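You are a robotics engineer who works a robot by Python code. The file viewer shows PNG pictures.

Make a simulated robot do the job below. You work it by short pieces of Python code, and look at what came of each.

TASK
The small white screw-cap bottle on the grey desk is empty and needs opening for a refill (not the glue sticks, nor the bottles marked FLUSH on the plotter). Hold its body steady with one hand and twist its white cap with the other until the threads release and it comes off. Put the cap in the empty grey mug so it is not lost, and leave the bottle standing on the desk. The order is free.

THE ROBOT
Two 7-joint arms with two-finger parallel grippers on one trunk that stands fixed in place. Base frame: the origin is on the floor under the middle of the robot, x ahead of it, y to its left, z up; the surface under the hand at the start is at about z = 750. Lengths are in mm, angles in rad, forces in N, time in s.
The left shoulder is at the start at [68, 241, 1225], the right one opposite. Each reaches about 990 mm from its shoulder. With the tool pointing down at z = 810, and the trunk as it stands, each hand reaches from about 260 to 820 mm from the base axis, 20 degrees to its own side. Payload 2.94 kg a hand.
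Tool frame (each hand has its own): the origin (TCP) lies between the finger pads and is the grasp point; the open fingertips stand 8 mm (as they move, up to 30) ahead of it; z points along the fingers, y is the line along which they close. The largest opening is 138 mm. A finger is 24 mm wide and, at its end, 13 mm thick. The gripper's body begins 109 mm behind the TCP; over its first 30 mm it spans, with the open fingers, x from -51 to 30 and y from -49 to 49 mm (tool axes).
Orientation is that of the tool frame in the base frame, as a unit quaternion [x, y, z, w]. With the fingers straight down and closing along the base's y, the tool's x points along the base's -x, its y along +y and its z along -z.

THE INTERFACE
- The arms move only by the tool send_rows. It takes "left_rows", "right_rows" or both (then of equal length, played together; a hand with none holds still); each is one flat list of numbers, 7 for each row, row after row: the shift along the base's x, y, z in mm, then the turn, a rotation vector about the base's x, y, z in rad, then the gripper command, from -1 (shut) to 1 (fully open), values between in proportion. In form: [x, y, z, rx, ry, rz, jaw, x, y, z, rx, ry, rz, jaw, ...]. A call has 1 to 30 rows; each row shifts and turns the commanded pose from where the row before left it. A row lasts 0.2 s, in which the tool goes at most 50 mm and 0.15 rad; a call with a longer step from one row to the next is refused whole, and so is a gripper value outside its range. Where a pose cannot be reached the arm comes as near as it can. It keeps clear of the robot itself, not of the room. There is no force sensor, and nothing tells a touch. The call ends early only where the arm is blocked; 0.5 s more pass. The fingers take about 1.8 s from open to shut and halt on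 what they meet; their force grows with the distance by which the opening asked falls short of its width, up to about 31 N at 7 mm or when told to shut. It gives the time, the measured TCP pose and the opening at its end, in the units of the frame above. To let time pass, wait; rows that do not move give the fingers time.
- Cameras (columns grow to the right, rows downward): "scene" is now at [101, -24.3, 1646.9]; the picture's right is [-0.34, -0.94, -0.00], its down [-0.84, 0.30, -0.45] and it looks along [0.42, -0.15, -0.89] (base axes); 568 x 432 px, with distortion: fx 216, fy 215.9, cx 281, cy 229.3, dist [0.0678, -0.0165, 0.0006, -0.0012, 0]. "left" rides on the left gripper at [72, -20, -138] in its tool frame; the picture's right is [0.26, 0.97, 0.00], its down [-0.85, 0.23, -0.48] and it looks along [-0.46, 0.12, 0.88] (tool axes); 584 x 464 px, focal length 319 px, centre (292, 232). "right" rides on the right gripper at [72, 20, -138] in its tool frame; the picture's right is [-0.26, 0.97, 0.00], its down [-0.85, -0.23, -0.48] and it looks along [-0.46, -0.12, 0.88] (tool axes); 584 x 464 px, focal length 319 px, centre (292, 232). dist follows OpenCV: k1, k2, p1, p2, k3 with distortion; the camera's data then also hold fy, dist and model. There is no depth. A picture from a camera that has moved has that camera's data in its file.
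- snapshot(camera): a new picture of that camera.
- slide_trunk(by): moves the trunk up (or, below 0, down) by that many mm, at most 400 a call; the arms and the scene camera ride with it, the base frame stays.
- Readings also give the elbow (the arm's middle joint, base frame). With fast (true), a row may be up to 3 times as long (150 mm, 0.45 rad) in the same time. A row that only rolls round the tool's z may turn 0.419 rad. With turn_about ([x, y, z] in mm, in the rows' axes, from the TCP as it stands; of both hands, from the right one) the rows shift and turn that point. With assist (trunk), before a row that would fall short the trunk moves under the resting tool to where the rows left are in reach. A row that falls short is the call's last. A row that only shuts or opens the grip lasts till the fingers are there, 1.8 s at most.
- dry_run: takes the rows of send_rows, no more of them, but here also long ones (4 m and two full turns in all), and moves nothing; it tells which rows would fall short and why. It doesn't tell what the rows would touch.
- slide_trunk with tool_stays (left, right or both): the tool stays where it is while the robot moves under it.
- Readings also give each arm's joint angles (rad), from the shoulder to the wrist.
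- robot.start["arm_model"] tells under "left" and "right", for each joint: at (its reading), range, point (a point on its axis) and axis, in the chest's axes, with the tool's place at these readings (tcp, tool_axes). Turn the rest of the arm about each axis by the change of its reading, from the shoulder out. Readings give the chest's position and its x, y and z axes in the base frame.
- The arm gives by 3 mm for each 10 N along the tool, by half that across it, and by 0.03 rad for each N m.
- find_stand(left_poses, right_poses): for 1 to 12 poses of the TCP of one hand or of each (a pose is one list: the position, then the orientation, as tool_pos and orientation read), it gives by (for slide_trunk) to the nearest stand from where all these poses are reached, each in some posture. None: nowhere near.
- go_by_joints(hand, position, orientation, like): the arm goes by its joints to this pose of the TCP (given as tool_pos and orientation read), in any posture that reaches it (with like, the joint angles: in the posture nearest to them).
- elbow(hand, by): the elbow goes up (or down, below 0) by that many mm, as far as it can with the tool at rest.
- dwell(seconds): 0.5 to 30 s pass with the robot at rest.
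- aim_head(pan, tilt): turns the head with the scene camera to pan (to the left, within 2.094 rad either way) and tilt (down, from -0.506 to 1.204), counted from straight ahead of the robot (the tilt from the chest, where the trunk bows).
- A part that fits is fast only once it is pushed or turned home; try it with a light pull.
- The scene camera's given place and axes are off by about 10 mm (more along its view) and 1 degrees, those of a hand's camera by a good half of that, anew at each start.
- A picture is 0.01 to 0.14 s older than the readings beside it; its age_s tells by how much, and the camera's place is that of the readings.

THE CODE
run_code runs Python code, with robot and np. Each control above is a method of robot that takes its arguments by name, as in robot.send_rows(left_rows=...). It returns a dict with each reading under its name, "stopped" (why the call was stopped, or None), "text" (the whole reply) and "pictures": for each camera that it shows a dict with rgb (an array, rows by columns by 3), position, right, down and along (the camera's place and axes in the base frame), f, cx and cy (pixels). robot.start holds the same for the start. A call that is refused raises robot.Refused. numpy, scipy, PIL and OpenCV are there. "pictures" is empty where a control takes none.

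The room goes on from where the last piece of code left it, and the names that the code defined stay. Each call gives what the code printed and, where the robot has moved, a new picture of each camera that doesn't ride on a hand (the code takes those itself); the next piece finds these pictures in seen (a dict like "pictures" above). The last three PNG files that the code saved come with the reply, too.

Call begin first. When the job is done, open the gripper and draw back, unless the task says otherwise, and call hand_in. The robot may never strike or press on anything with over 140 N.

Request:
begin()

```text
The code runs in /workdir/runs/start0.
t: 0.0
left_tool_pos: [582.4, -77.9, 1164.3]
left_orientation: [0.0, 1.0, 0.0, 0.0]
left_grip_width: 138.0
left_joint angles: [1.726, 0.36, -0.845, 1.41, 1.602, -2.011, 1.428]
left_elbow: [440.6, 214.5, 1273.1]
right_tool_pos: [377.8, -556.1, 1071.1]
right_orientation: [0.0, 1.0, -0.001, 0.0]
right_grip_width: 137.9
right_joint angles: [0.447, 2.285, -0.527, 2.105, 2.157, -1.201, 0.23]
right_elbow: [37.9, -541.3, 1439.2]
trunk travel left (down, up): [-375.0, 359.0]
chest position: [25.3, -0.9, 1203.7]
chest axes: [[0.9975, 0.0, -0.0701], [0.0, 1.0, 0.0005], [0.0701, -0.0005, 0.9975]]
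head pan, tilt: [-0.344, 1.103]
at 0 s; pictures: scene
```

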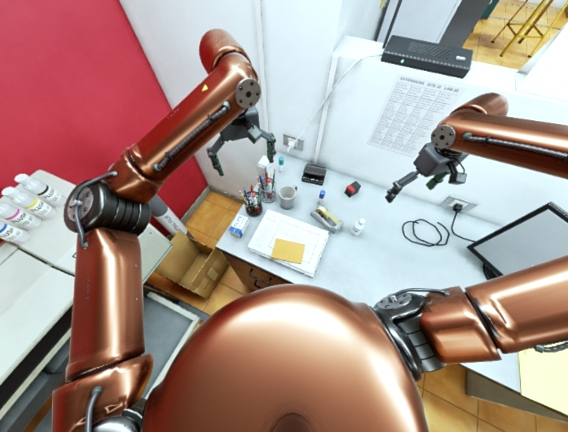

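```python
from PIL import Image
import cv2
print(robot.start.keys())
print(robot.start['arm_model'])
def save(p,name,scale=2,crop=None):
    im=Image.fromarray(p['rgb'])
    if crop: im=im.crop(crop)
    im=im.resize((int(im.width*scale),int(im.height*scale)),Image.LANCZOS)
    im.save(name)
P={}
for c in ['scene','left','right']:
    r=robot.snapshot(camera=c)
    p=r['pictures'][c]; P[c]=p
    print({k:v for k,v in p.items() if k!='rgb'})
save(P['scene'],'s.png',5,(200,130,420,300))
save(P['left'],'l.png')
save(P['right'],'r.png')
```

```text
dict_keys(['stopped', 'text', 't', 'left_tool_pos', 'left_orientation', 'left_grip_width', 'left_joint angles', 'left_elbow', 'right_tool_pos', 'right_orientation', 'right_grip_width', 'right_joint angles', 'right_elbow', 'trunk travel left (down, up)', 'chest position', 'chest axes', 'head pan, tilt', 'pictures', 'arm_model'])
{'left': {'at': [1.72578, 0.35936, -0.84526, 1.40953, 1.60134, -2.0101, 1.42733], 'range': [[-1.15192, 2.96706], [-0.40143, 2.56563], [-2.56563, 2.56563], [0.03491, 2.51327], [-2.86234, 2.86234], [-2.00713, 2.00713], [-3.00197, 3.00197]], 'point': [[19.6, 175.5, 0.0], [41.2, 242.0, 24.1], [151.9, 243.3, 42.6], [408.6, 217.4, 98.9], [450.8, 123.3, 150.0], [539.0, -77.7, 256.4], [542.9, -77.7, 201.6]], 'axis': [[0.0001, -0.9555, -0.2951], [-0.1547, -0.2915, 0.944], [-0.9862, -0.0111, -0.1651], [0.1547, -0.4166, -0.8959], [-0.1003, 0.8955, -0.4337], [-0.9871, -0.1441, -0.0693], [-0.0701, 0.0004, 0.9975]], 'slides': [False, False, False, False, False, False, False], 'tcp': [557.0, -77.8, 0.1], 'tool_axes': [[-0.9975, -0.0011, -0.0701], [-0.001, 1.0, -0.0005], [0.0701, -0.0004, -0.9975]]}, 'right': {'at': [0.44646, 2.28533, -0.52674, 2.10557, 2.15705, -1.20079, 0.23108], 'range': [[-1.15192, 2.96706], [-0.40143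, 2.56563], [-2.56563, 2.56563], [0.03491, 2.51327], [-2.86234, 2.86234], [-2.00713, 2.00713], [-3.00197, 3.00197]], 'point': [[19.6, -174.4, 0.2], [29.0, -247.7, 2.2], [9.4, -333.8, 71.6], [-5.2, -541.3, 234.2], [108.8, -541.9, 218.5], [342.4, -555.4, 149.7], [346.3, -555.4, 94.8]], 'axis': [[-0.0001, -0.9552, 0.296], [-0.9018, -0.1278, -0.4128], [-0.1742, -0.7667, 0.6179], [0.1116, 0.6081, 0.786], [0.9305, 0.2137, -0.2974], [0.2288, -0.9733, 0.0167], [0.07, -0.0006, -0.9975]], 'slides': [False, False, False, False, False, False, False], 'tcp': [360.4, -555.6, -106.7], 'tool_axes': [[-0.9975, -0.0005, -0.07], [-0.0004, 1.0, -0.0007], [0.07, -0.0006, -0.9975]]}}
{'position': array([ 101. ,  -24.3, 1646.9]), 'right': array([-3.374e-01, -9.414e-01, -3.000e-04]), 'down': array([-0.8405,  0.3014, -0.4503]), 'along': array([ 0.424 , -0.1517, -0.8929]), 'f': 216.0, 'cx': 281.0, 'cy': 229.3, 'fy': 215.9, 'dist': array([ 0.0678, -0.0165,  0.0006, -0.0012,  0.    ]), 'model': 'radial', 'age_s': 0.122}
{'position': array([ 509.7,  -96.9, 1303.1]), 'right': array([-0.2633,  0.9647,  0.0016]), 'down': array([0.8484, 0.2309, 0.4764]), 'along': array([ 0.4592,  0.1268, -0.8792]), 'f': 319.4, 'cx': 292.0, 'cy': 232.0, 'age_s': 0.103}
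{'position': array([ 305.4, -536.7, 1209.8]), 'right': array([ 0.2613,  0.9653, -0.0015]), 'down': array([ 0.8498, -0.2293,  0.4746]), 'along': array([ 0.4578, -0.1253, -0.8802]), 'f': 319.4, 'cx': 292.0, 'cy': 232.0, 'age_s': 0.126}
at 0 s; pictures: s.png, l.png, r.png
```

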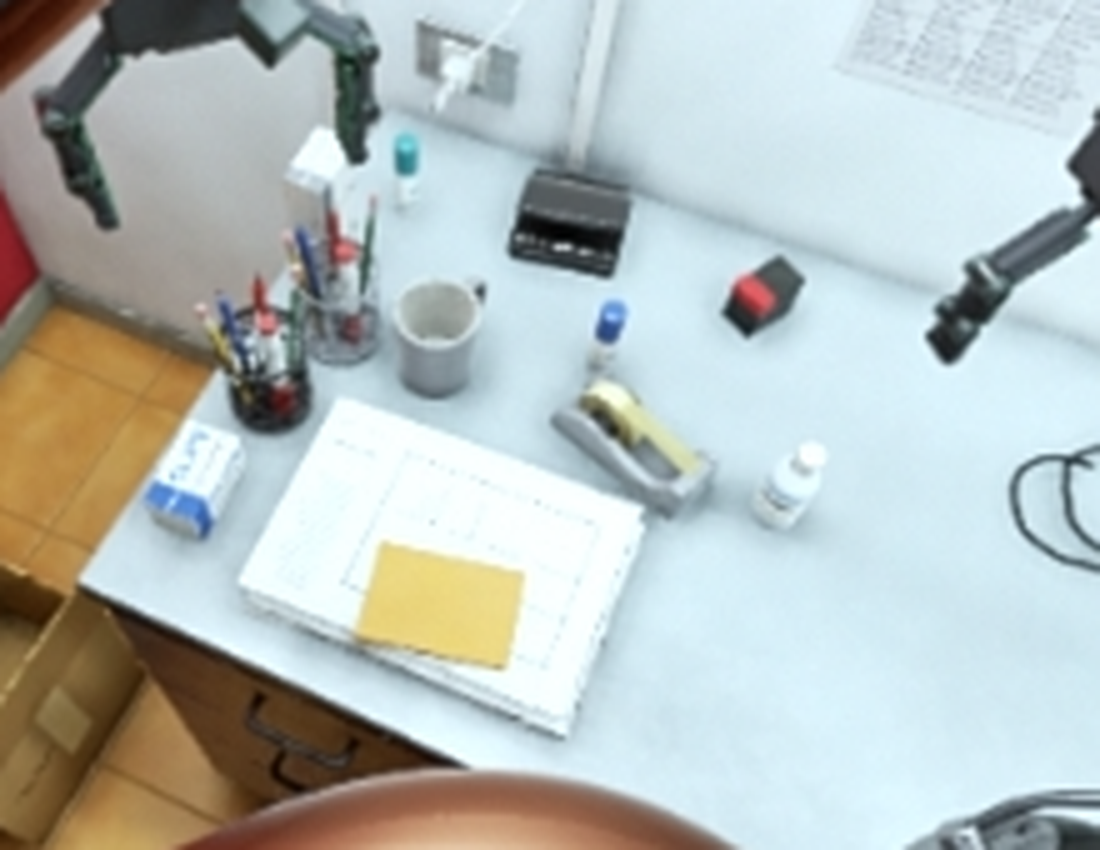

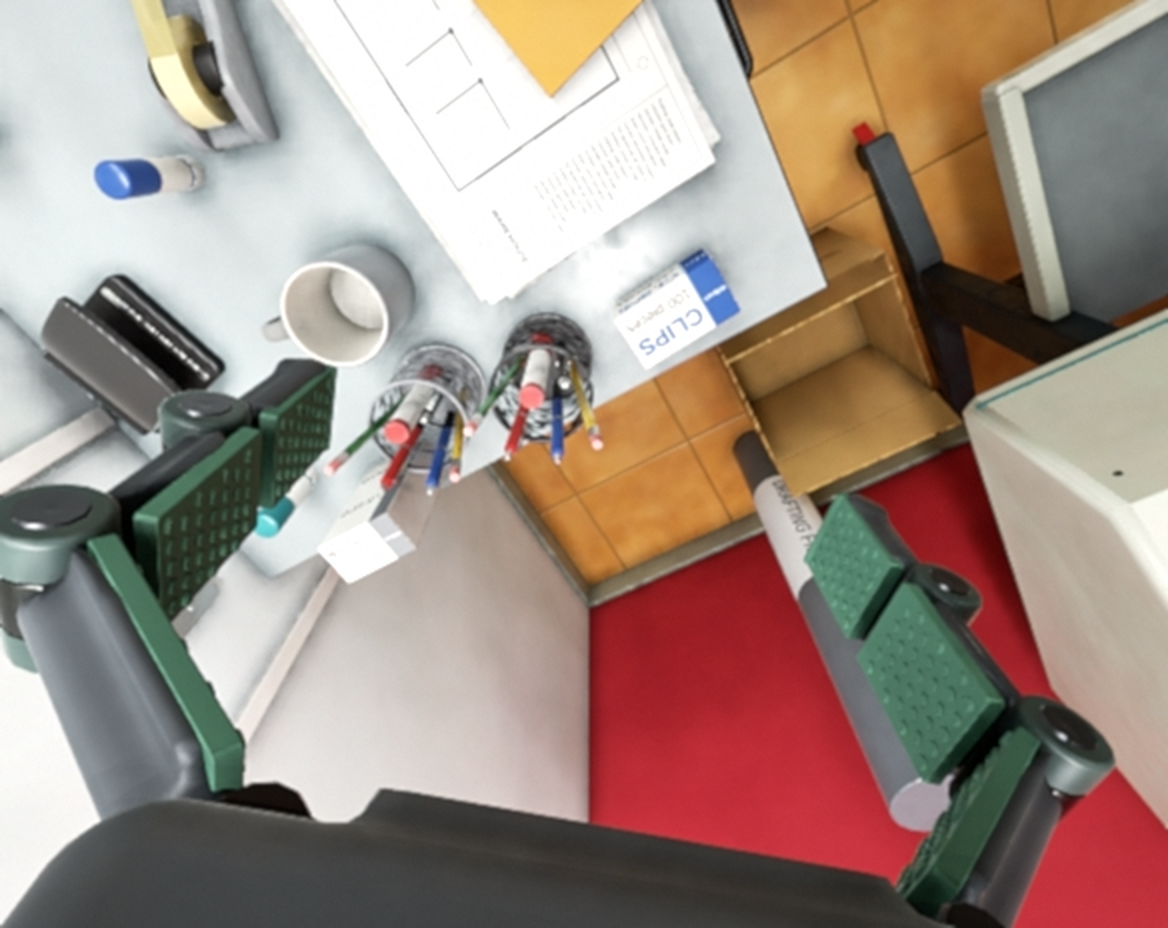

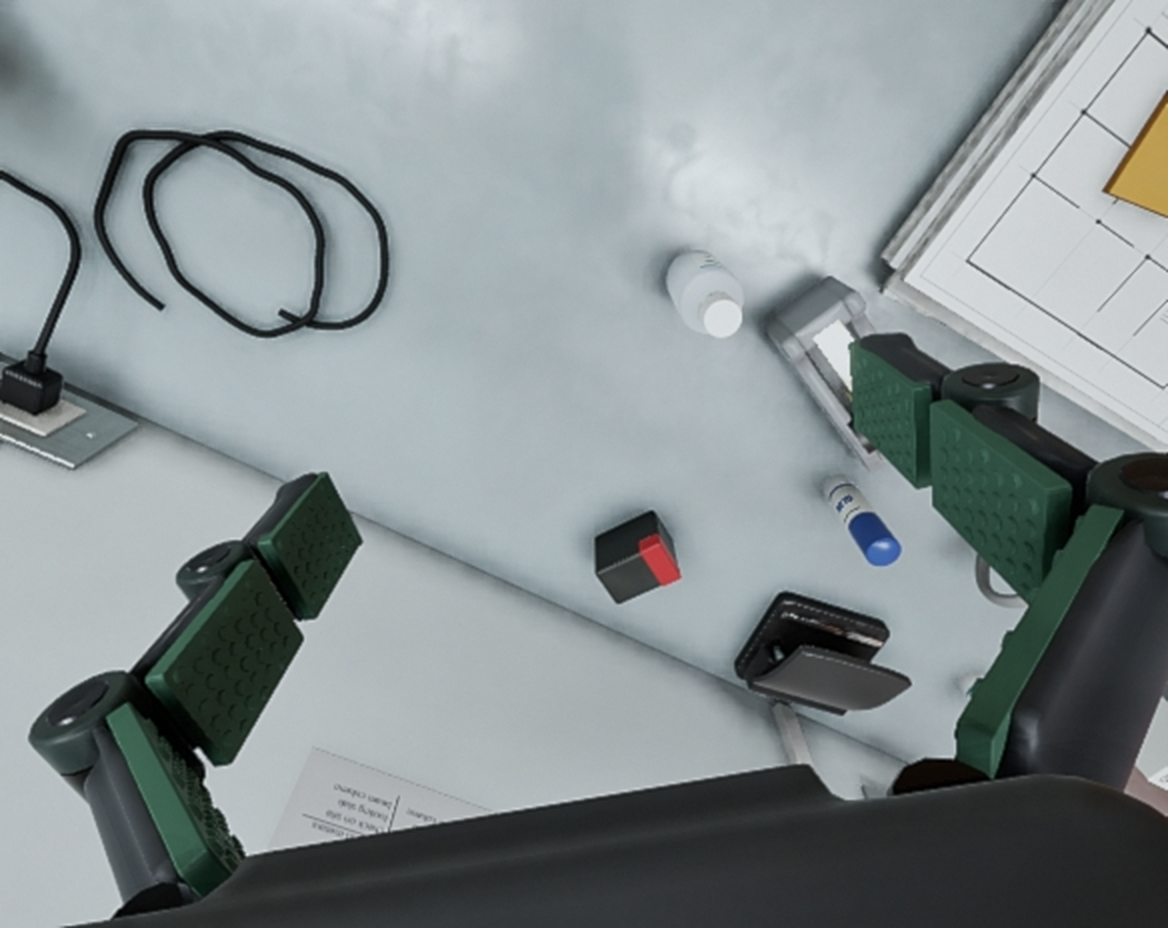

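```python
from scipy.spatial.transform import Rotation as R
np.set_printoptions(precision=1,suppress=True,linewidth=160)
def ray(p,u,v):
    if 'dist' in p:
        K=np.array([[p['f'],0,p['cx']],[0,p.get('fy',p['f']),p['cy']],[0,0,1]])
        x,y=cv2.undistortPoints(np.array([[[u,v]]],float),K,np.array(p['dist']))[0,0]
    else:
        x,y=(u-p['cx'])/p['f'],(v-p['cy'])/p['f']
    d=np.array(p['right'])*x+np.array(p['down'])*y+np.array(p['along'])
    return np.array(p['position'],float),d/np.linalg.norm(d)
def onz(p,u,v,z):
    o,d=ray(p,u,v); return o+d*(z-o[2])/d[2]
def proj(p,X):
    X=np.atleast_2d(np.array(X,float))-p['position']
    c=np.stack([X@p['right'],X@p['down'],X@p['along']],1)
    if 'dist' in p:
        K=np.array([[p['f'],0,p['cx']],[0,p.get('fy',p['f']),p['cy']],[0,0,1]])
        return cv2.projectPoints(c,np.zeros(3),np.zeros(3),K,np.array(p['dist']))[0][:,0]
    return np.stack([p['cx']+p['f']*c[:,0]/c[:,2],p['cy']+p['f']*c[:,1]/c[:,2]],1)
def tri(*rs):
    A=np.zeros((3,3));b=np.zeros(3)
    for o,d in rs:
        M=np.eye(3)-np.outer(d,d);A+=M;b+=M@o
    X=np.linalg.solve(A,b)
    return X,[np.linalg.norm(np.cross(X-o,d)) for o,d in rs]
S,L,Rr=P['scene'],P['left'],P['right']
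def sc(u,v): return (200+u/5-.4,130+v/5-.4)
print('cap',tri(ray(S,*sc(812,454)),ray(Rr,722/2,318/2)))
print('glue',tri(ray(S,*sc(614,308)),ray(Rr,883/2,552/2),ray(L,112/2,180/2)))
print('mug',tri(ray(S,*sc(437,310)),ray(L,334/2,313/2)))
print('bottle base',onz(S,*sc(778,510),750),onz(Rr,694/2,277/2,750))
print('tape',[onz(S,*sc(u,v),750) for u,v in [(555,425),(668,518),(712,490)]])
print('tape R',[onz(Rr,u/2,v/2,750) for u,v in [(768,322),(828,277),(865,465)]])
print('paper',[onz(S,*sc(u,v),750) for u,v in [(245,600),(568,738),(645,520),(340,410)]])
print('desk edge',[onz(S,*sc(u,v),750) for u,v in [(80,585),(465,770),(390,110),(1090,345)]])
print('cable',[onz(Rr,u/2,v/2,750) for u,v in [(388,260),(220,130),(100,220),(270,335)]])
print('stamp',onz(Rr,630/2,555/2,760))
print([onz(S,u,v,750) for u,v in [(465,365),(520,390),(490,275),(216,246)]])
save(S,'s.png',2)
```

```text
cap (array([ 410.5, -489.4,  857.7]), [np.float64(8.484297837568501), np.float64(8.484297837568331)])
glue (array([ 623.7, -403.4,  828.3]), [np.float64(14.181797110081629), np.float64(6.730681535509843), np.float64(9.181946354613954)])
mug (array([ 706.6, -267.9,  765.7]), [np.float64(5.454972793924317), np.float64(5.454972793924171)])
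bottle base [ 400.7 -493.7  750. ] [ 420. -488.  750.]
tape [array([ 553.4, -337.5,  750. ]), array([ 427.1, -395.7,  750. ]), array([ 439.6, -446.6,  750. ])]
tape R [array([ 465.9, -441.7,  750. ]), array([ 444.7, -396.7,  750. ]), array([ 605.3, -380.5,  750. ])]
paper [array([480.5,  -7.6, 750. ]), array([ 271.2, -227.6,  750. ]), array([ 432.3, -375. ,  750. ]), array([ 639.3, -148. ,  750. ])]
desk edge [array([543.9, 125.5, 750. ]), array([ 275.4, -137.3,  750. ]), array([ 994.6, -324.2,  750. ]), array([ 459.9, -862.6,  750. ])]
cable [array([ 352.8, -692. ,  750. ]), array([ 250.2, -763.2,  750. ]), array([ 277.3, -870.2,  750. ]), array([ 379.8, -797.6,  750. ])]
stamp [ 636.2 -585.7  760. ]
[array([-170.9, -592.2,  750. ]), array([-281.1, -708.7,  750. ]), array([  47.9, -901.9,  750. ]), array([546.1, 123.3, 750. ])]
at 0 s; pictures: s.png
```

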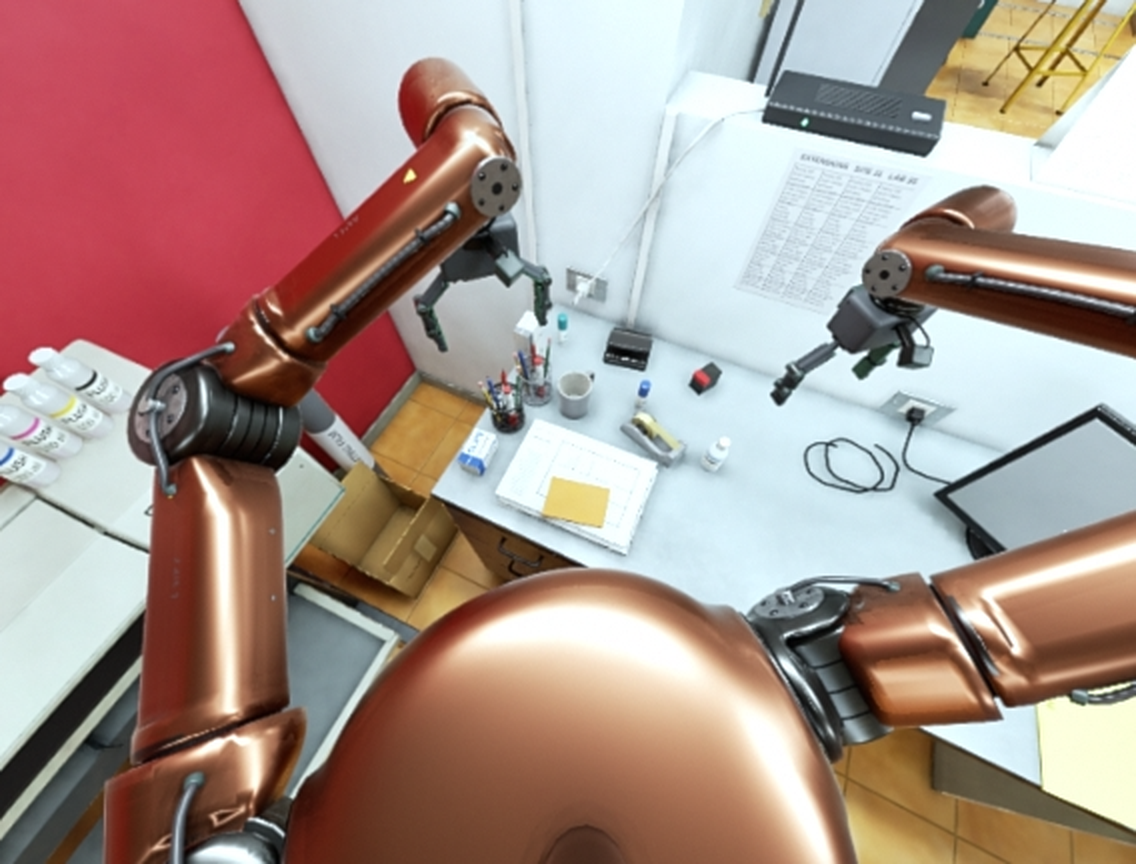

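```python
state=dict(robot.start)
def upd(r):
    for k,v in r.items():
        if k not in('pictures',): state[k]=v
    return r
def pose(h): return np.array(state[h+'_tool_pos'],float),R.from_quat(state[h+'_orientation'])
def show(hs=('left','right')):
    for h in hs:
        p,q=pose(h)
        print(h,p,'q',np.round(q.as_quat(),3).tolist(),'w',state[h+'_grip_width'],'j',state[h+'_joint angles'],'el',state[h+'_elbow'])
    print('t',state['t'],'stopped',state.get('stopped'),'chest',state.get('chest position'))
JAW={'left':1.0,'right':1.0}
def mkrows(p0,q0,p1,q1,jaw,step=30,astep=0.12,nmin=1):
    d=np.array(p1,float)-p0; rv=(q1*q0.inv()).as_rotvec()
    n=int(max(nmin,np.ceil(np.linalg.norm(d)/step),np.ceil(np.linalg.norm(rv)/astep)))
    return [list(d/n)+list(rv/n)+[jaw] for _ in range(n)]
def flat(rows): return [float(x) for r in rows for x in r]
def send(h,rows,**kw):
    for i in range(0,len(rows),30):
        r=upd(robot.send_rows(**{h+'_rows':flat(rows[i:i+30])},**kw))
        if r['stopped']: print('STOPPED',r['stopped']);break
    JAW[h]=rows[-1][6]
    return r
def move(h,p1=None,q1=None,jaw=None,**kw):
    p0,q0=pose(h)
    if p1 is None:p1=p0
    if q1 is None:q1=q0
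    if jaw is None: jaw=JAW[h]
    return send(h,mkrows(p0,q0,p1,q1,jaw,**kw))
def dry(h,way):
    p0,q0=pose(h);rows=[]
    for p1,q1 in way:
        rows+=mkrows(p0,q0,p1,q1,JAW[h],step=50,astep=0.15); p0,q0=np.array(p1,float),q1
    if len(rows)>30:
        p0,q0=pose(h);rows=[]
        for p1,q1 in way:
            rows+=mkrows(p0,q0,p1,q1,JAW[h],step=5000,astep=4); p0,q0=np.array(p1,float),q1
    r=robot.dry_run(**{h+'_rows':flat(rows)}); return r
def down(yaw): return R.from_euler('z',yaw,degrees=True)*R.from_quat([0,1,0,0])
def side(az,tilt,camup=True):
    a,t=np.radians([az,tilt])
    z=np.array([np.cos(a)*np.cos(t),np.sin(a)*np.cos(t),-np.sin(t)])
    x=np.array([np.cos(a)*np.sin(t),np.sin(a)*np.sin(t),np.cos(t)])*(1 if camup else -1)
    return R.from_matrix(np.stack([x,np.cross(z,x),z],1))
def snap(c): 
    r=robot.snapshot(camera=c); upd(r); return r['pictures'][c]
for az in (-30,-45,-60):
  for tilt in (15,25,35):
    for cu in (True,False):
        q=side(az,tilt,cu)
        r=robot.find_stand(left_poses=[[415,-490,790]+list(q.as_quat())],right_poses=[[415,-490,845]+list(down(0).as_quat())])
        print(az,tilt,cu,r['text'][:150].replace('\n',' | '))
```

```text
-30 15 True by: -300.0
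-30 15 False by: -300.0
-30 25 True by: None
-30 25 False by: None
-30 35 True by: -200.0
-30 35 False by: -200.0
-45 15 True by: -200.0
-45 15 False by: -200.0
-45 25 True by: -200.0
-45 25 False by: -200.0
-45 35 True by: -300.0
-45 35 False by: -200.0
-60 15 True by: -200.0
-60 15 False by: -200.0
-60 25 True by: -200.0
-60 25 False by: -200.0
-60 35 True by: -200.0
-60 35 False by: -200.0
at 0 s; pictures: scene
```

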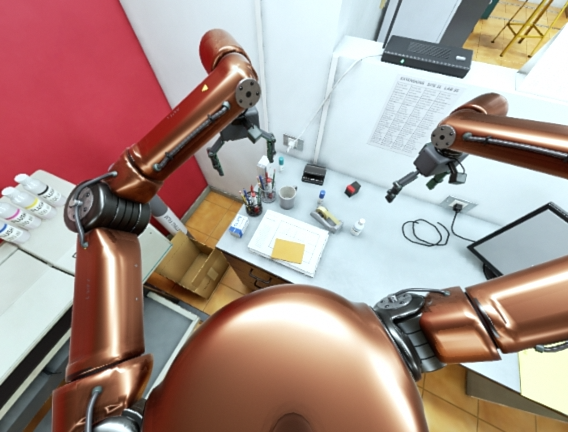

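```python
V=[]
def look(h,name=None):
    p=snap(h); p['tool']=pose(h); p['hand']=h; V.append(p)
    if name: save(p,name)
    return p
P['right']['tool']=(np.array(robot.start['right_tool_pos']),R.from_quat(robot.start['right_orientation']))
move('right',[400,-510,960],down(0)); show(['right'])
a=look('right','a.png')
move('right',[410,-500,960],down(-60)); show(['right'])
b=look('right','b.png')
move('right',[410,-500,960],down(60)); show(['right'])
c=look('right','c.png')
```

```text
right [ 398.6 -510.4  960. ] q [0.0, 1.0, -0.001, -0.001] w 137.9 j [0.274, 2.019, -0.442, 2.231, 1.81, -1.133, 0.543] el [76.1, -591.7, 1359.1]
t 1.6 stopped None chest [25.2, -0.7, 1203.7]
right [ 412.3 -500.3  959.7] q [0.499, 0.866, -0.001, 0.0] w 137.9 j [0.278, 1.93, -0.38, 2.217, 1.766, -1.225, 1.635] el [86.5, -599.5, 1329.4]
t 4.0 stopped None chest [25.3, -0.9, 1203.7]
right [ 408.5 -500.6  961.5] q [-0.499, 0.866, 0.004, 0.002] w 137.9 j [0.286, 1.95, -0.4, 2.218, 1.785, -1.206, -0.469] el [85.0, -599.1, 1335.9]
t 8.2 stopped None chest [25.2, -0.7, 1203.7]
at 8 s; pictures: scene, a.png, b.png, c.png
```

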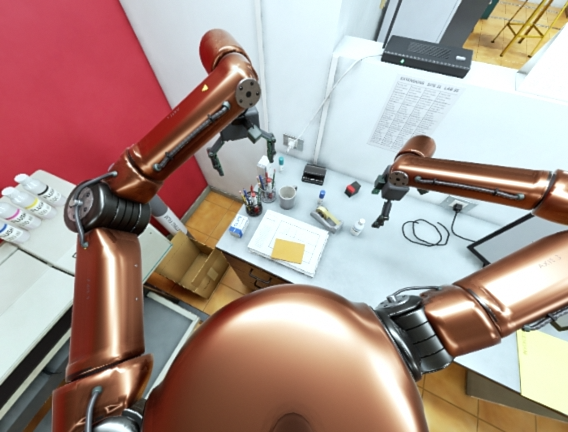

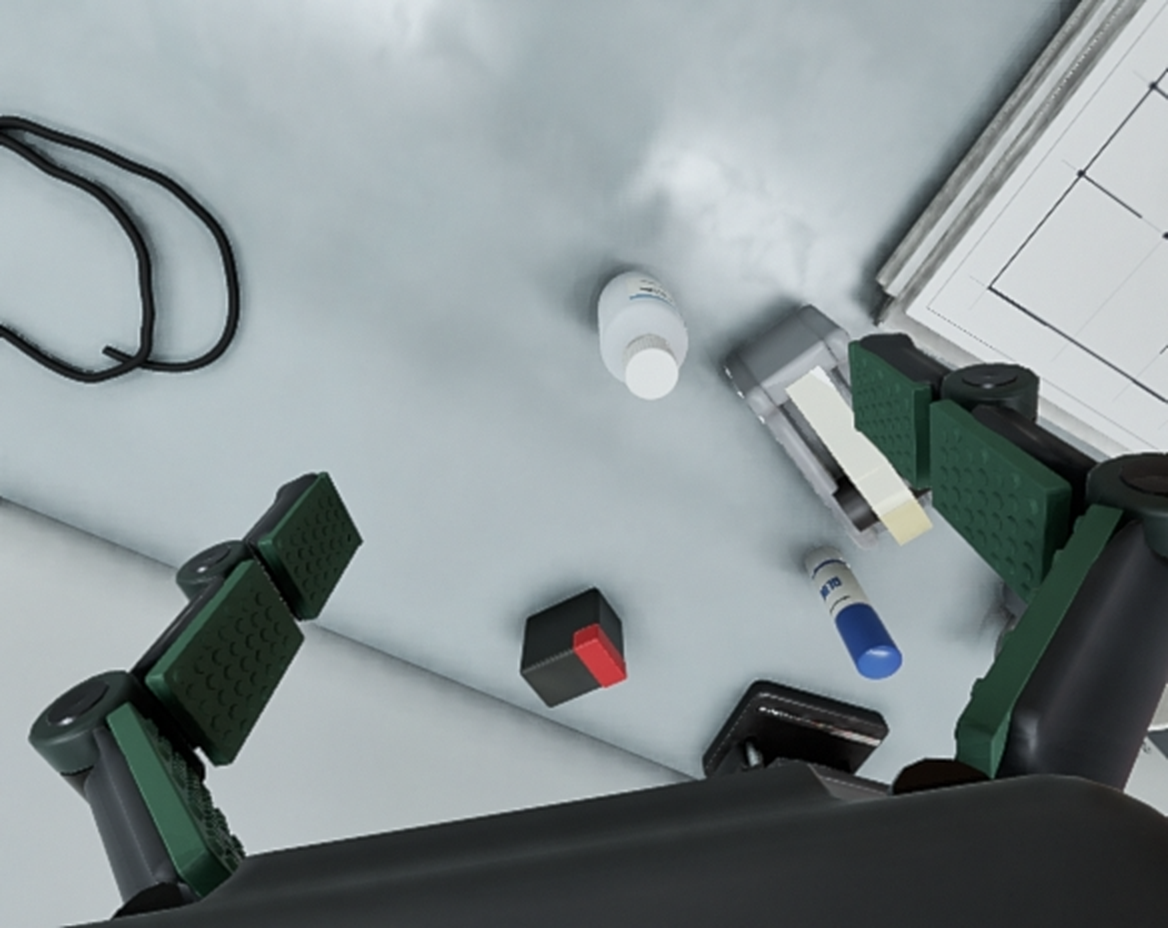

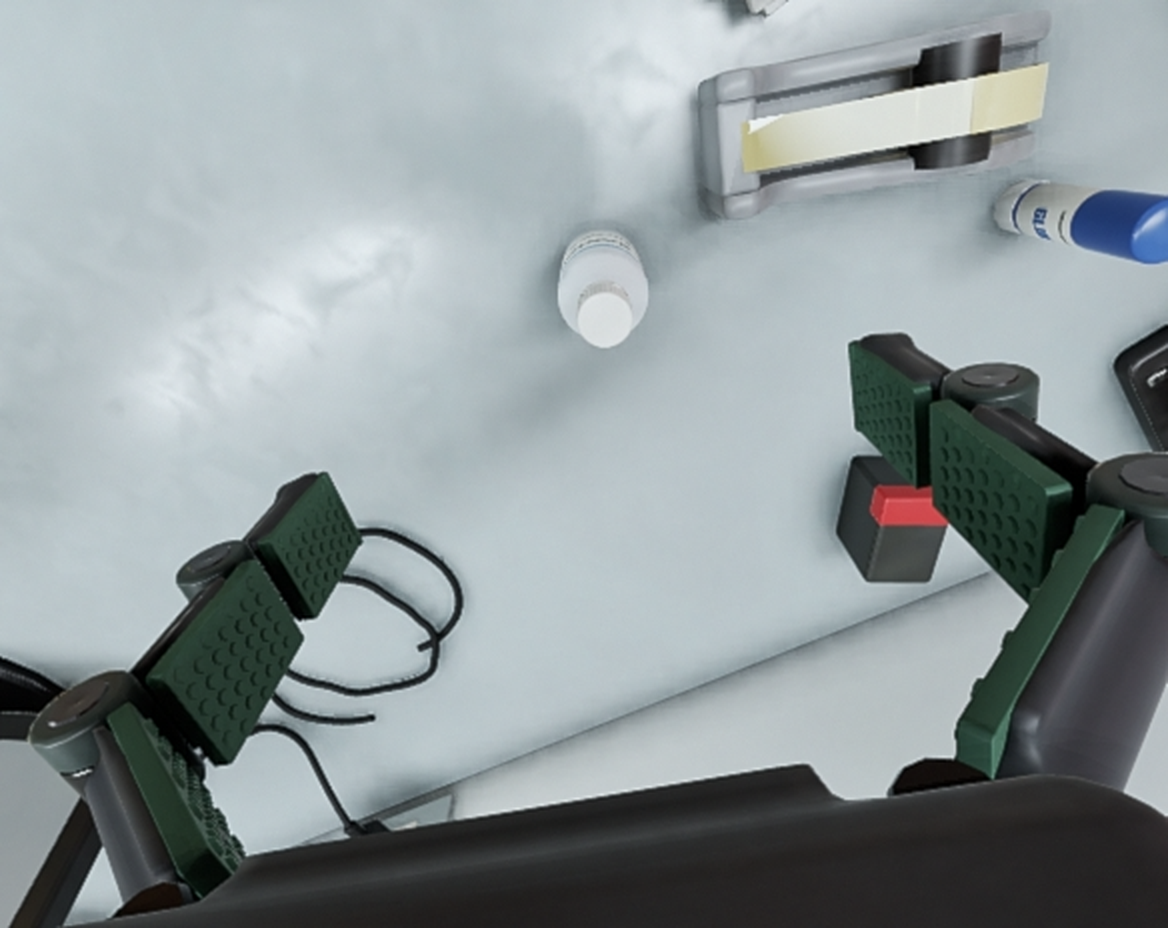

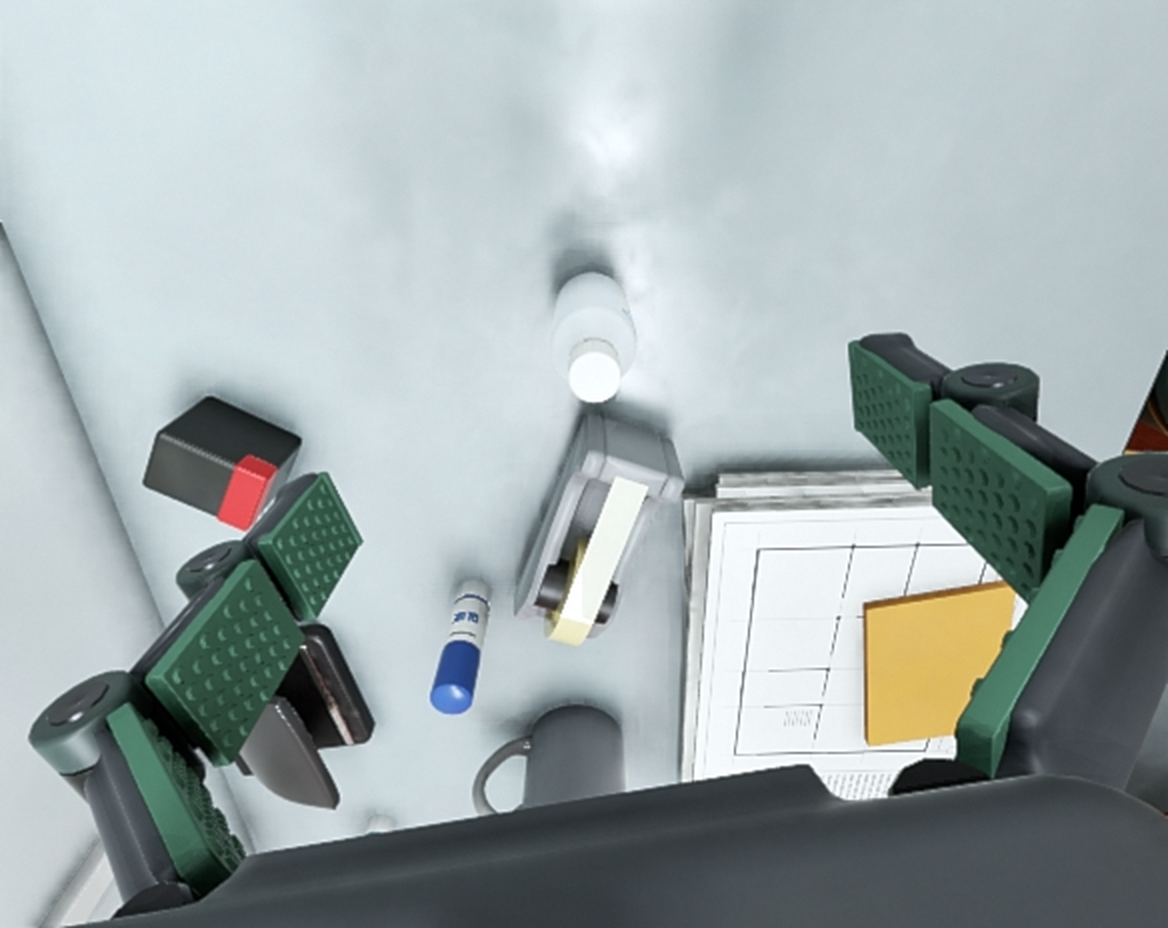

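```python
move('right',[415,-490,930],down(130)); show(['right'])
d=look('right','a.png')
move('right',[415,-490,930],down(20))
move('right',[415,-490,930],down(-120)); show(['right'])
e=look('right','b.png')
move('right',[415,-490,930],down(0))
move('right',[330,-500,900],down(0)); show(['right'])
f=look('right','c.png')
```

```text
right [ 417.  -489.4  928.4] q [0.906, -0.422, 0.004, 0.0] w 137.9 j [0.281, 1.815, -0.407, 2.232, 1.639, -1.26, -1.609] el [94.0, -613.3, 1287.2]
t 11.0 stopped None chest [25.1, -0.7, 1203.7]
right [ 416.4 -489.6  930.1] q [0.867, 0.498, 0.0, -0.001] w 137.9 j [0.302, 1.826, -0.426, 2.225, 1.658, -1.26, 2.744] el [93.6, -608.9, 1293.1]
t 19.5 stopped None chest [25.3, -0.9, 1203.7]
right [ 329.1 -499.2  901. ] q [0.001, 1.0, 0.001, 0.004] w 137.9 j [0.14, 2.182, -0.635, 2.421, 1.641, -0.766, 0.641] el [78.1, -562.6, 1402.5]
t 24.9 stopped None chest [25.5, -0.9, 1203.7]
at 25 s; pictures: scene, a.png, b.png, c.png
```

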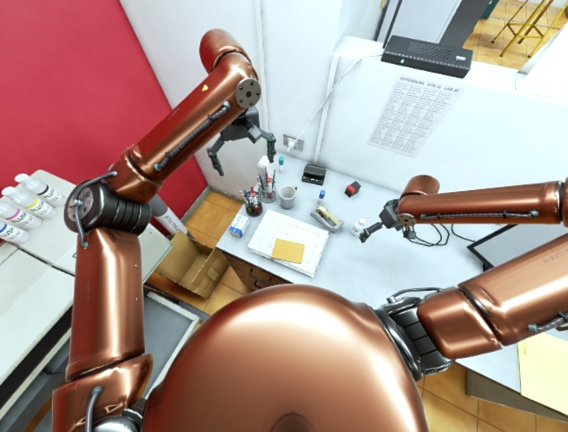

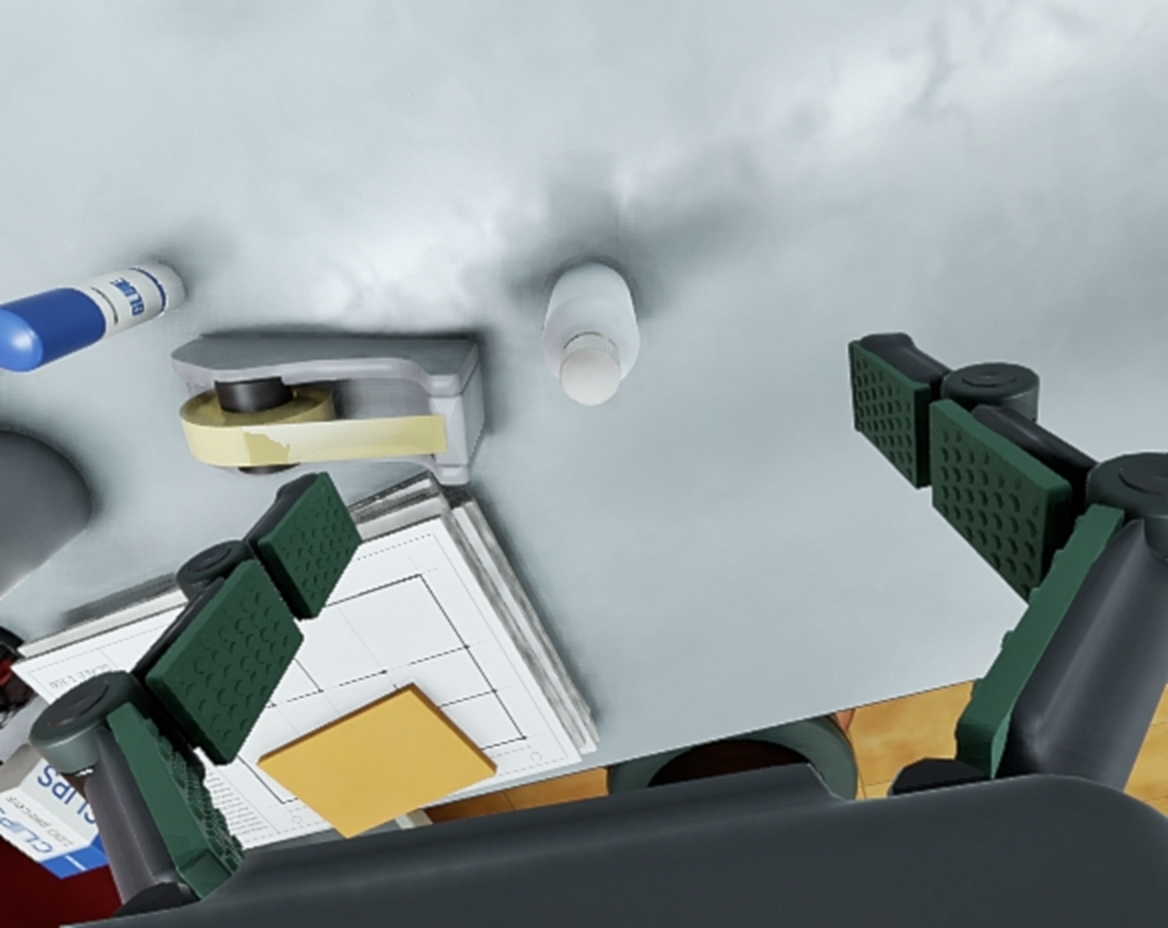

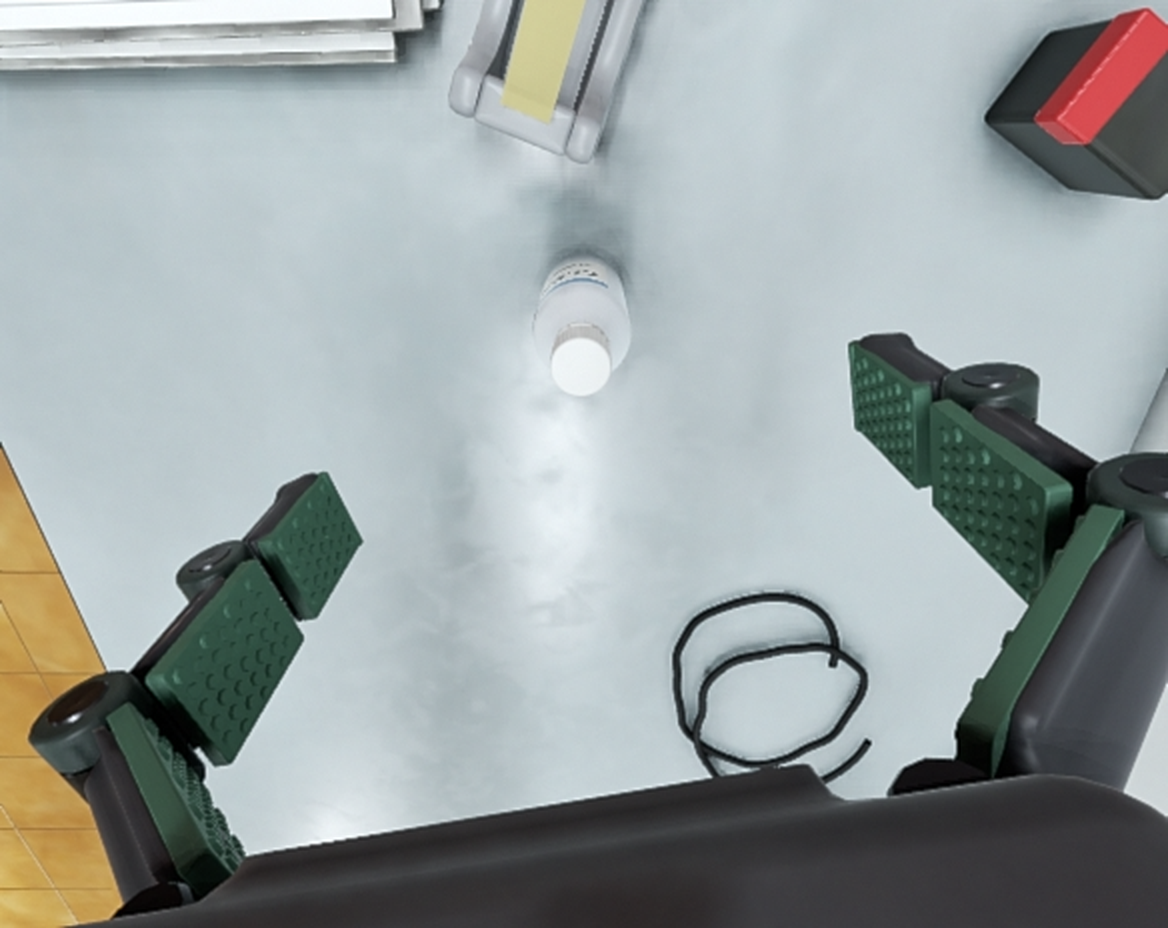

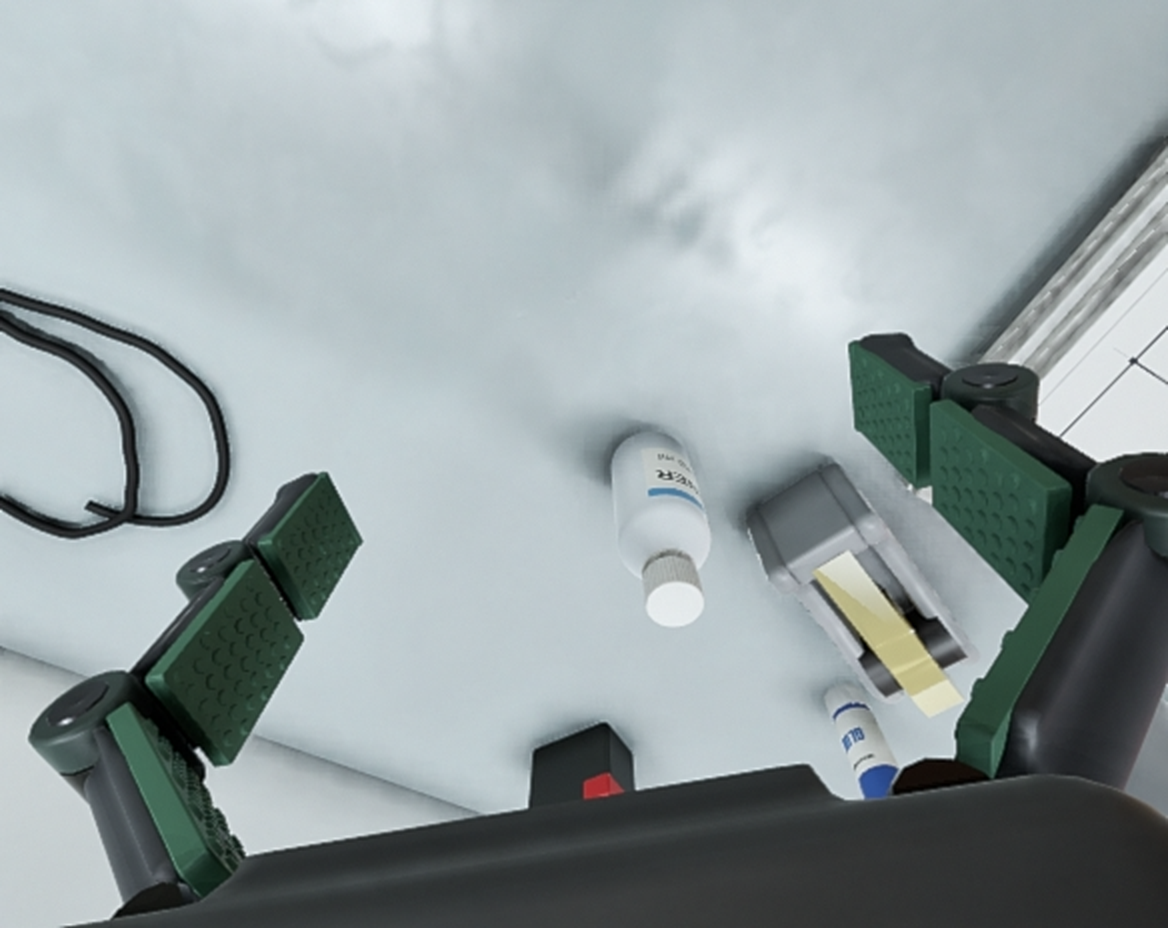

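```python
from scipy.optimize import least_squares
views=[P['right'],a,b,c,d,e,f]
obs={'cap':{0:(723,318),1:(652,374),2:(605,320),3:(594,376),4:(590,376),5:(581,366),6:(675,604)},
'frame':{0:(969,262),1:(990,288),3:(759,549),4:(420,575)},
'cross':{0:(1034,176),1:(1081,174),3:(853,546),4:(467,647),6:(1133,361)},
'cable':{0:(280,314),1:(104,350),2:(419,648),5:(833,667),6:(86,506)},
'tape1':{1:(786,390),2:(745,172),3:(614,478),4:(445,416),5:(550,123),6:(814,572)},
'tape2':{1:(819,367),2:(743,123),3:(647,485),4:(446,452),5:(503,104),6:(848,551)},
'pad':{0:(1104,190),3:(864,603),4:(412,685)},
}
def corr(p,x):
    pt,qt=p['tool']; M=qt.as_matrix(); dR=M@R.from_rotvec(x[3:6]).as_matrix()@M.T
    q=dict(p); q['position']=p['position']+M@x[:3]
    for k in('right','down','along'): q[k]=dR@p[k]
    return q
def px(u,v): return (u/2-0.0,v/2-0.0)
names=list(obs)
X0=[tri(*[ray(views[i],*px(*uv)) for i,uv in obs[n].items()]) for n in names]
for n,x in zip(names,X0):print(n,x[0],np.array(x[1]))
def res(x):
    r=[]
    for j,n in enumerate(names):
        for i,uv in obs[n].items():
            r+=list(proj(corr(views[i],x),x[6+3*j:9+3*j])[0]-px(*uv))
    return np.r_[r,x[:3]/5*0.7,x[3:6]/0.01*0.7]
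s=least_squares(res,np.r_[np.zeros(6),np.concatenate([x[0] for x in X0])])
CAL={'right':s.x[:6]}
print(s.x[:3],np.degrees(s.x[3:6]).round(2).tolist(),'rms',np.sqrt(np.mean(s.fun**2)))
for j,n in enumerate(names):print(n,s.x[6+3*j:9+3*j])
print(s.fun[:14])
cv=[corr(v,CAL['right']) for v in views]
save(f,'a.png',8,(280,195,400,325))
```

```text
cap [ 415.8 -488.   862.6] [2.1 0.8 0.8 1.7 1.6 1.2 2.2]
frame [ 438.9 -330.5  804. ] [3.  0.3 1.9 2.6]
cross [ 399.8 -290.4  797.9] [2.9 1.9 1.9 1.8 3.1]
cable [ 362.8 -773.3  762.9] [3.7 2.7 1.2 4.2 4.3]
tape1 [ 458.5 -427.9  813.2] [1.6 1.5 2.  3.1 3.  2.6]
tape2 [ 451.4 -411.8  812.1] [1.8 1.6 1.8 2.1 3.1 2.2]
pad [ 418.3 -253.9  803.9] [1.7 0.9 1.6]
[ 1.6 -0.8  1.5] [0.14, 0.62, -0.53] rms 0.5769473336334857
cap [ 415.5 -487.8  851.9]
frame [ 439.3 -320.8  782.6]
cross [ 397.5 -283.2  782.4]
cable [ 362.2 -781.9  749.1]
tape1 [ 460.  -424.8  798.8]
tape2 [ 452.3 -408.   797.9]
pad [ 416.7 -240.8  782.9]
[ 0.4  0.7  0.4 -0.3  0.7  0.9  0.1  0.1  0.5 -0.3 -0.1  0.4  0.4 -0.7]
at 25 s; pictures: a.png
```

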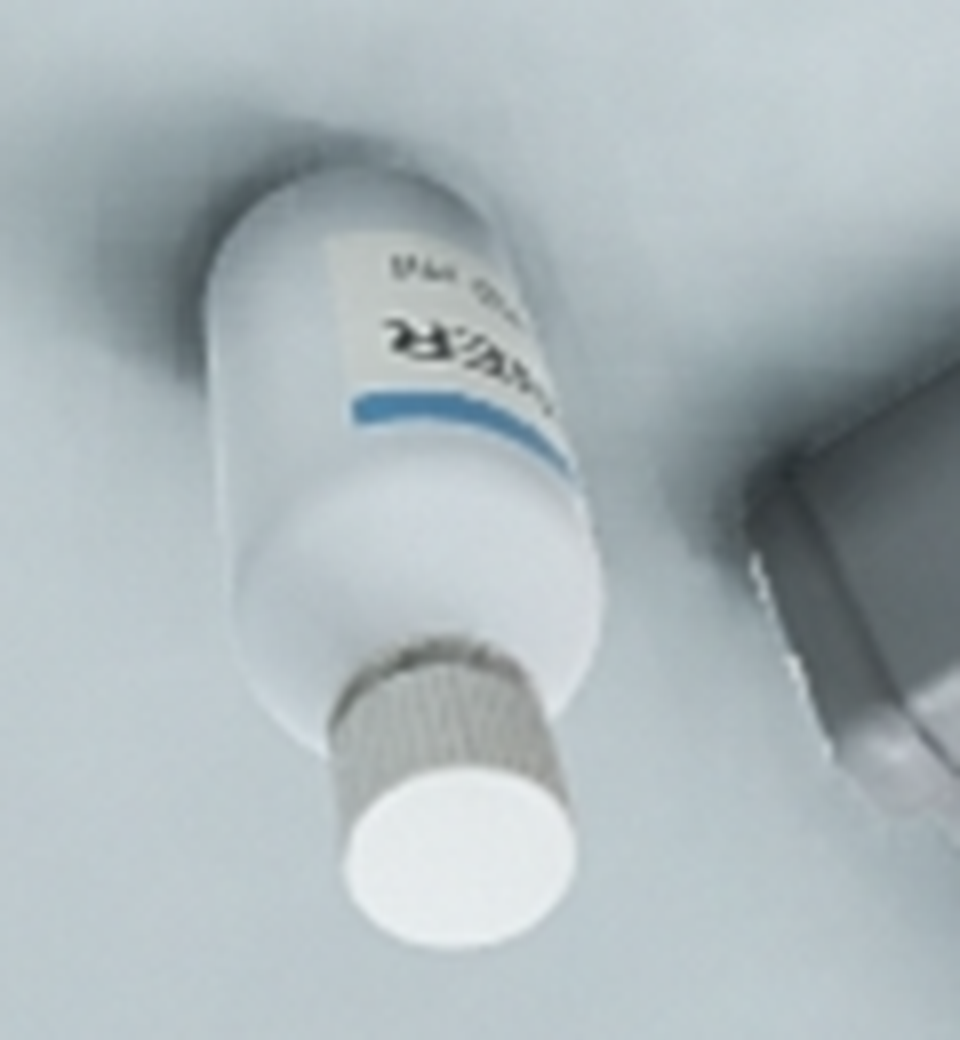

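```python
from PIL import ImageDraw
def overlay(p,name,circles=(),pts=(),scale=8,crop=None,rot=False):
    if crop is None: crop=(0,0,p['rgb'].shape[1],p['rgb'].shape[0])
    im=Image.fromarray(p['rgb']).crop(crop); im=im.resize((int(im.width*scale),int(im.height*scale)),Image.LANCZOS)
    dr=ImageDraw.Draw(im); t=np.linspace(0,2*np.pi,60)
    for (x,y,z,r) in circles:
        uv=(proj(p,np.stack([x+r*np.cos(t),y+r*np.sin(t),z+0*t],1))-crop[:2])*scale
        for k in uv: dr.ellipse([k[0]-1,k[1]-1,k[0]+1,k[1]+1],fill=(255,0,0))
    for X in pts:
        k=(proj(p,X)[0]-crop[:2])*scale; dr.ellipse([k[0]-3,k[1]-3,k[0]+3,k[1]+3],fill=(0,0,255))
    if rot: im=im.rotate(180)
    im.save(name)
B=np.array([415.5,-487.8])
circ=[(*B,852,11),(*B,835,11),(*B,815,20),(*B,750,20)]
overlay(cv[6],'a.png',circ,crop=(280,195,400,325))
overlay(cv[4],'b.png',circ,crop=(240,110,360,220))
print('tape top corners',[onz(cv[5],*px(*uv),798) for uv in [(450,105),(468,115),(575,162),(595,155)]])
print('tape base',[onz(cv[6],*px(*uv),750) for uv in [(748,510),(830,460)]],[onz(cv[4],*px(*uv),750) for uv in [(478,337),(485,425),(200,337)]])
print('paper',[onz(cv[5],*px(*uv),752) for uv in [(0,68),(393,62)]],[onz(cv[4],*px(*uv),752) for uv in [(473,500),(598,745)]])
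print('desk edge',[onz(cv[4],*px(*uv),750) for uv in [(610,767),(975,682)]],[onz(cv[5],*px(*uv),750) for uv in [(0,443),(105,668)]])
```

```text
tape top corners [array([ 438.9, -395.3,  798. ]), array([ 441.1, -402.1,  798. ]), array([ 458.1, -441.1,  798. ]), array([ 465.2, -444.8,  798. ])]
tape base [array([ 452.1, -443.1,  750. ]), array([ 432.8, -398.9,  750. ])] [array([ 460. , -448.9,  750. ]), array([ 439., -405.,  750.]), array([ 587.3, -387.9,  750. ])]
paper [array([ 309. , -245.4,  752. ]), array([ 428.7, -361.4,  752. ])] [array([ 428.2, -359.3,  752. ]), array([ 274.4, -207. ,  752. ])]
desk edge [array([ 254.9, -187.3,  750. ]), array([  72.9, -371.6,  750. ])] [array([ 128.7, -316.5,  750. ]), array([   7.7, -436.4,  750. ])]
at 25 s; pictures: a.png, b.png
```

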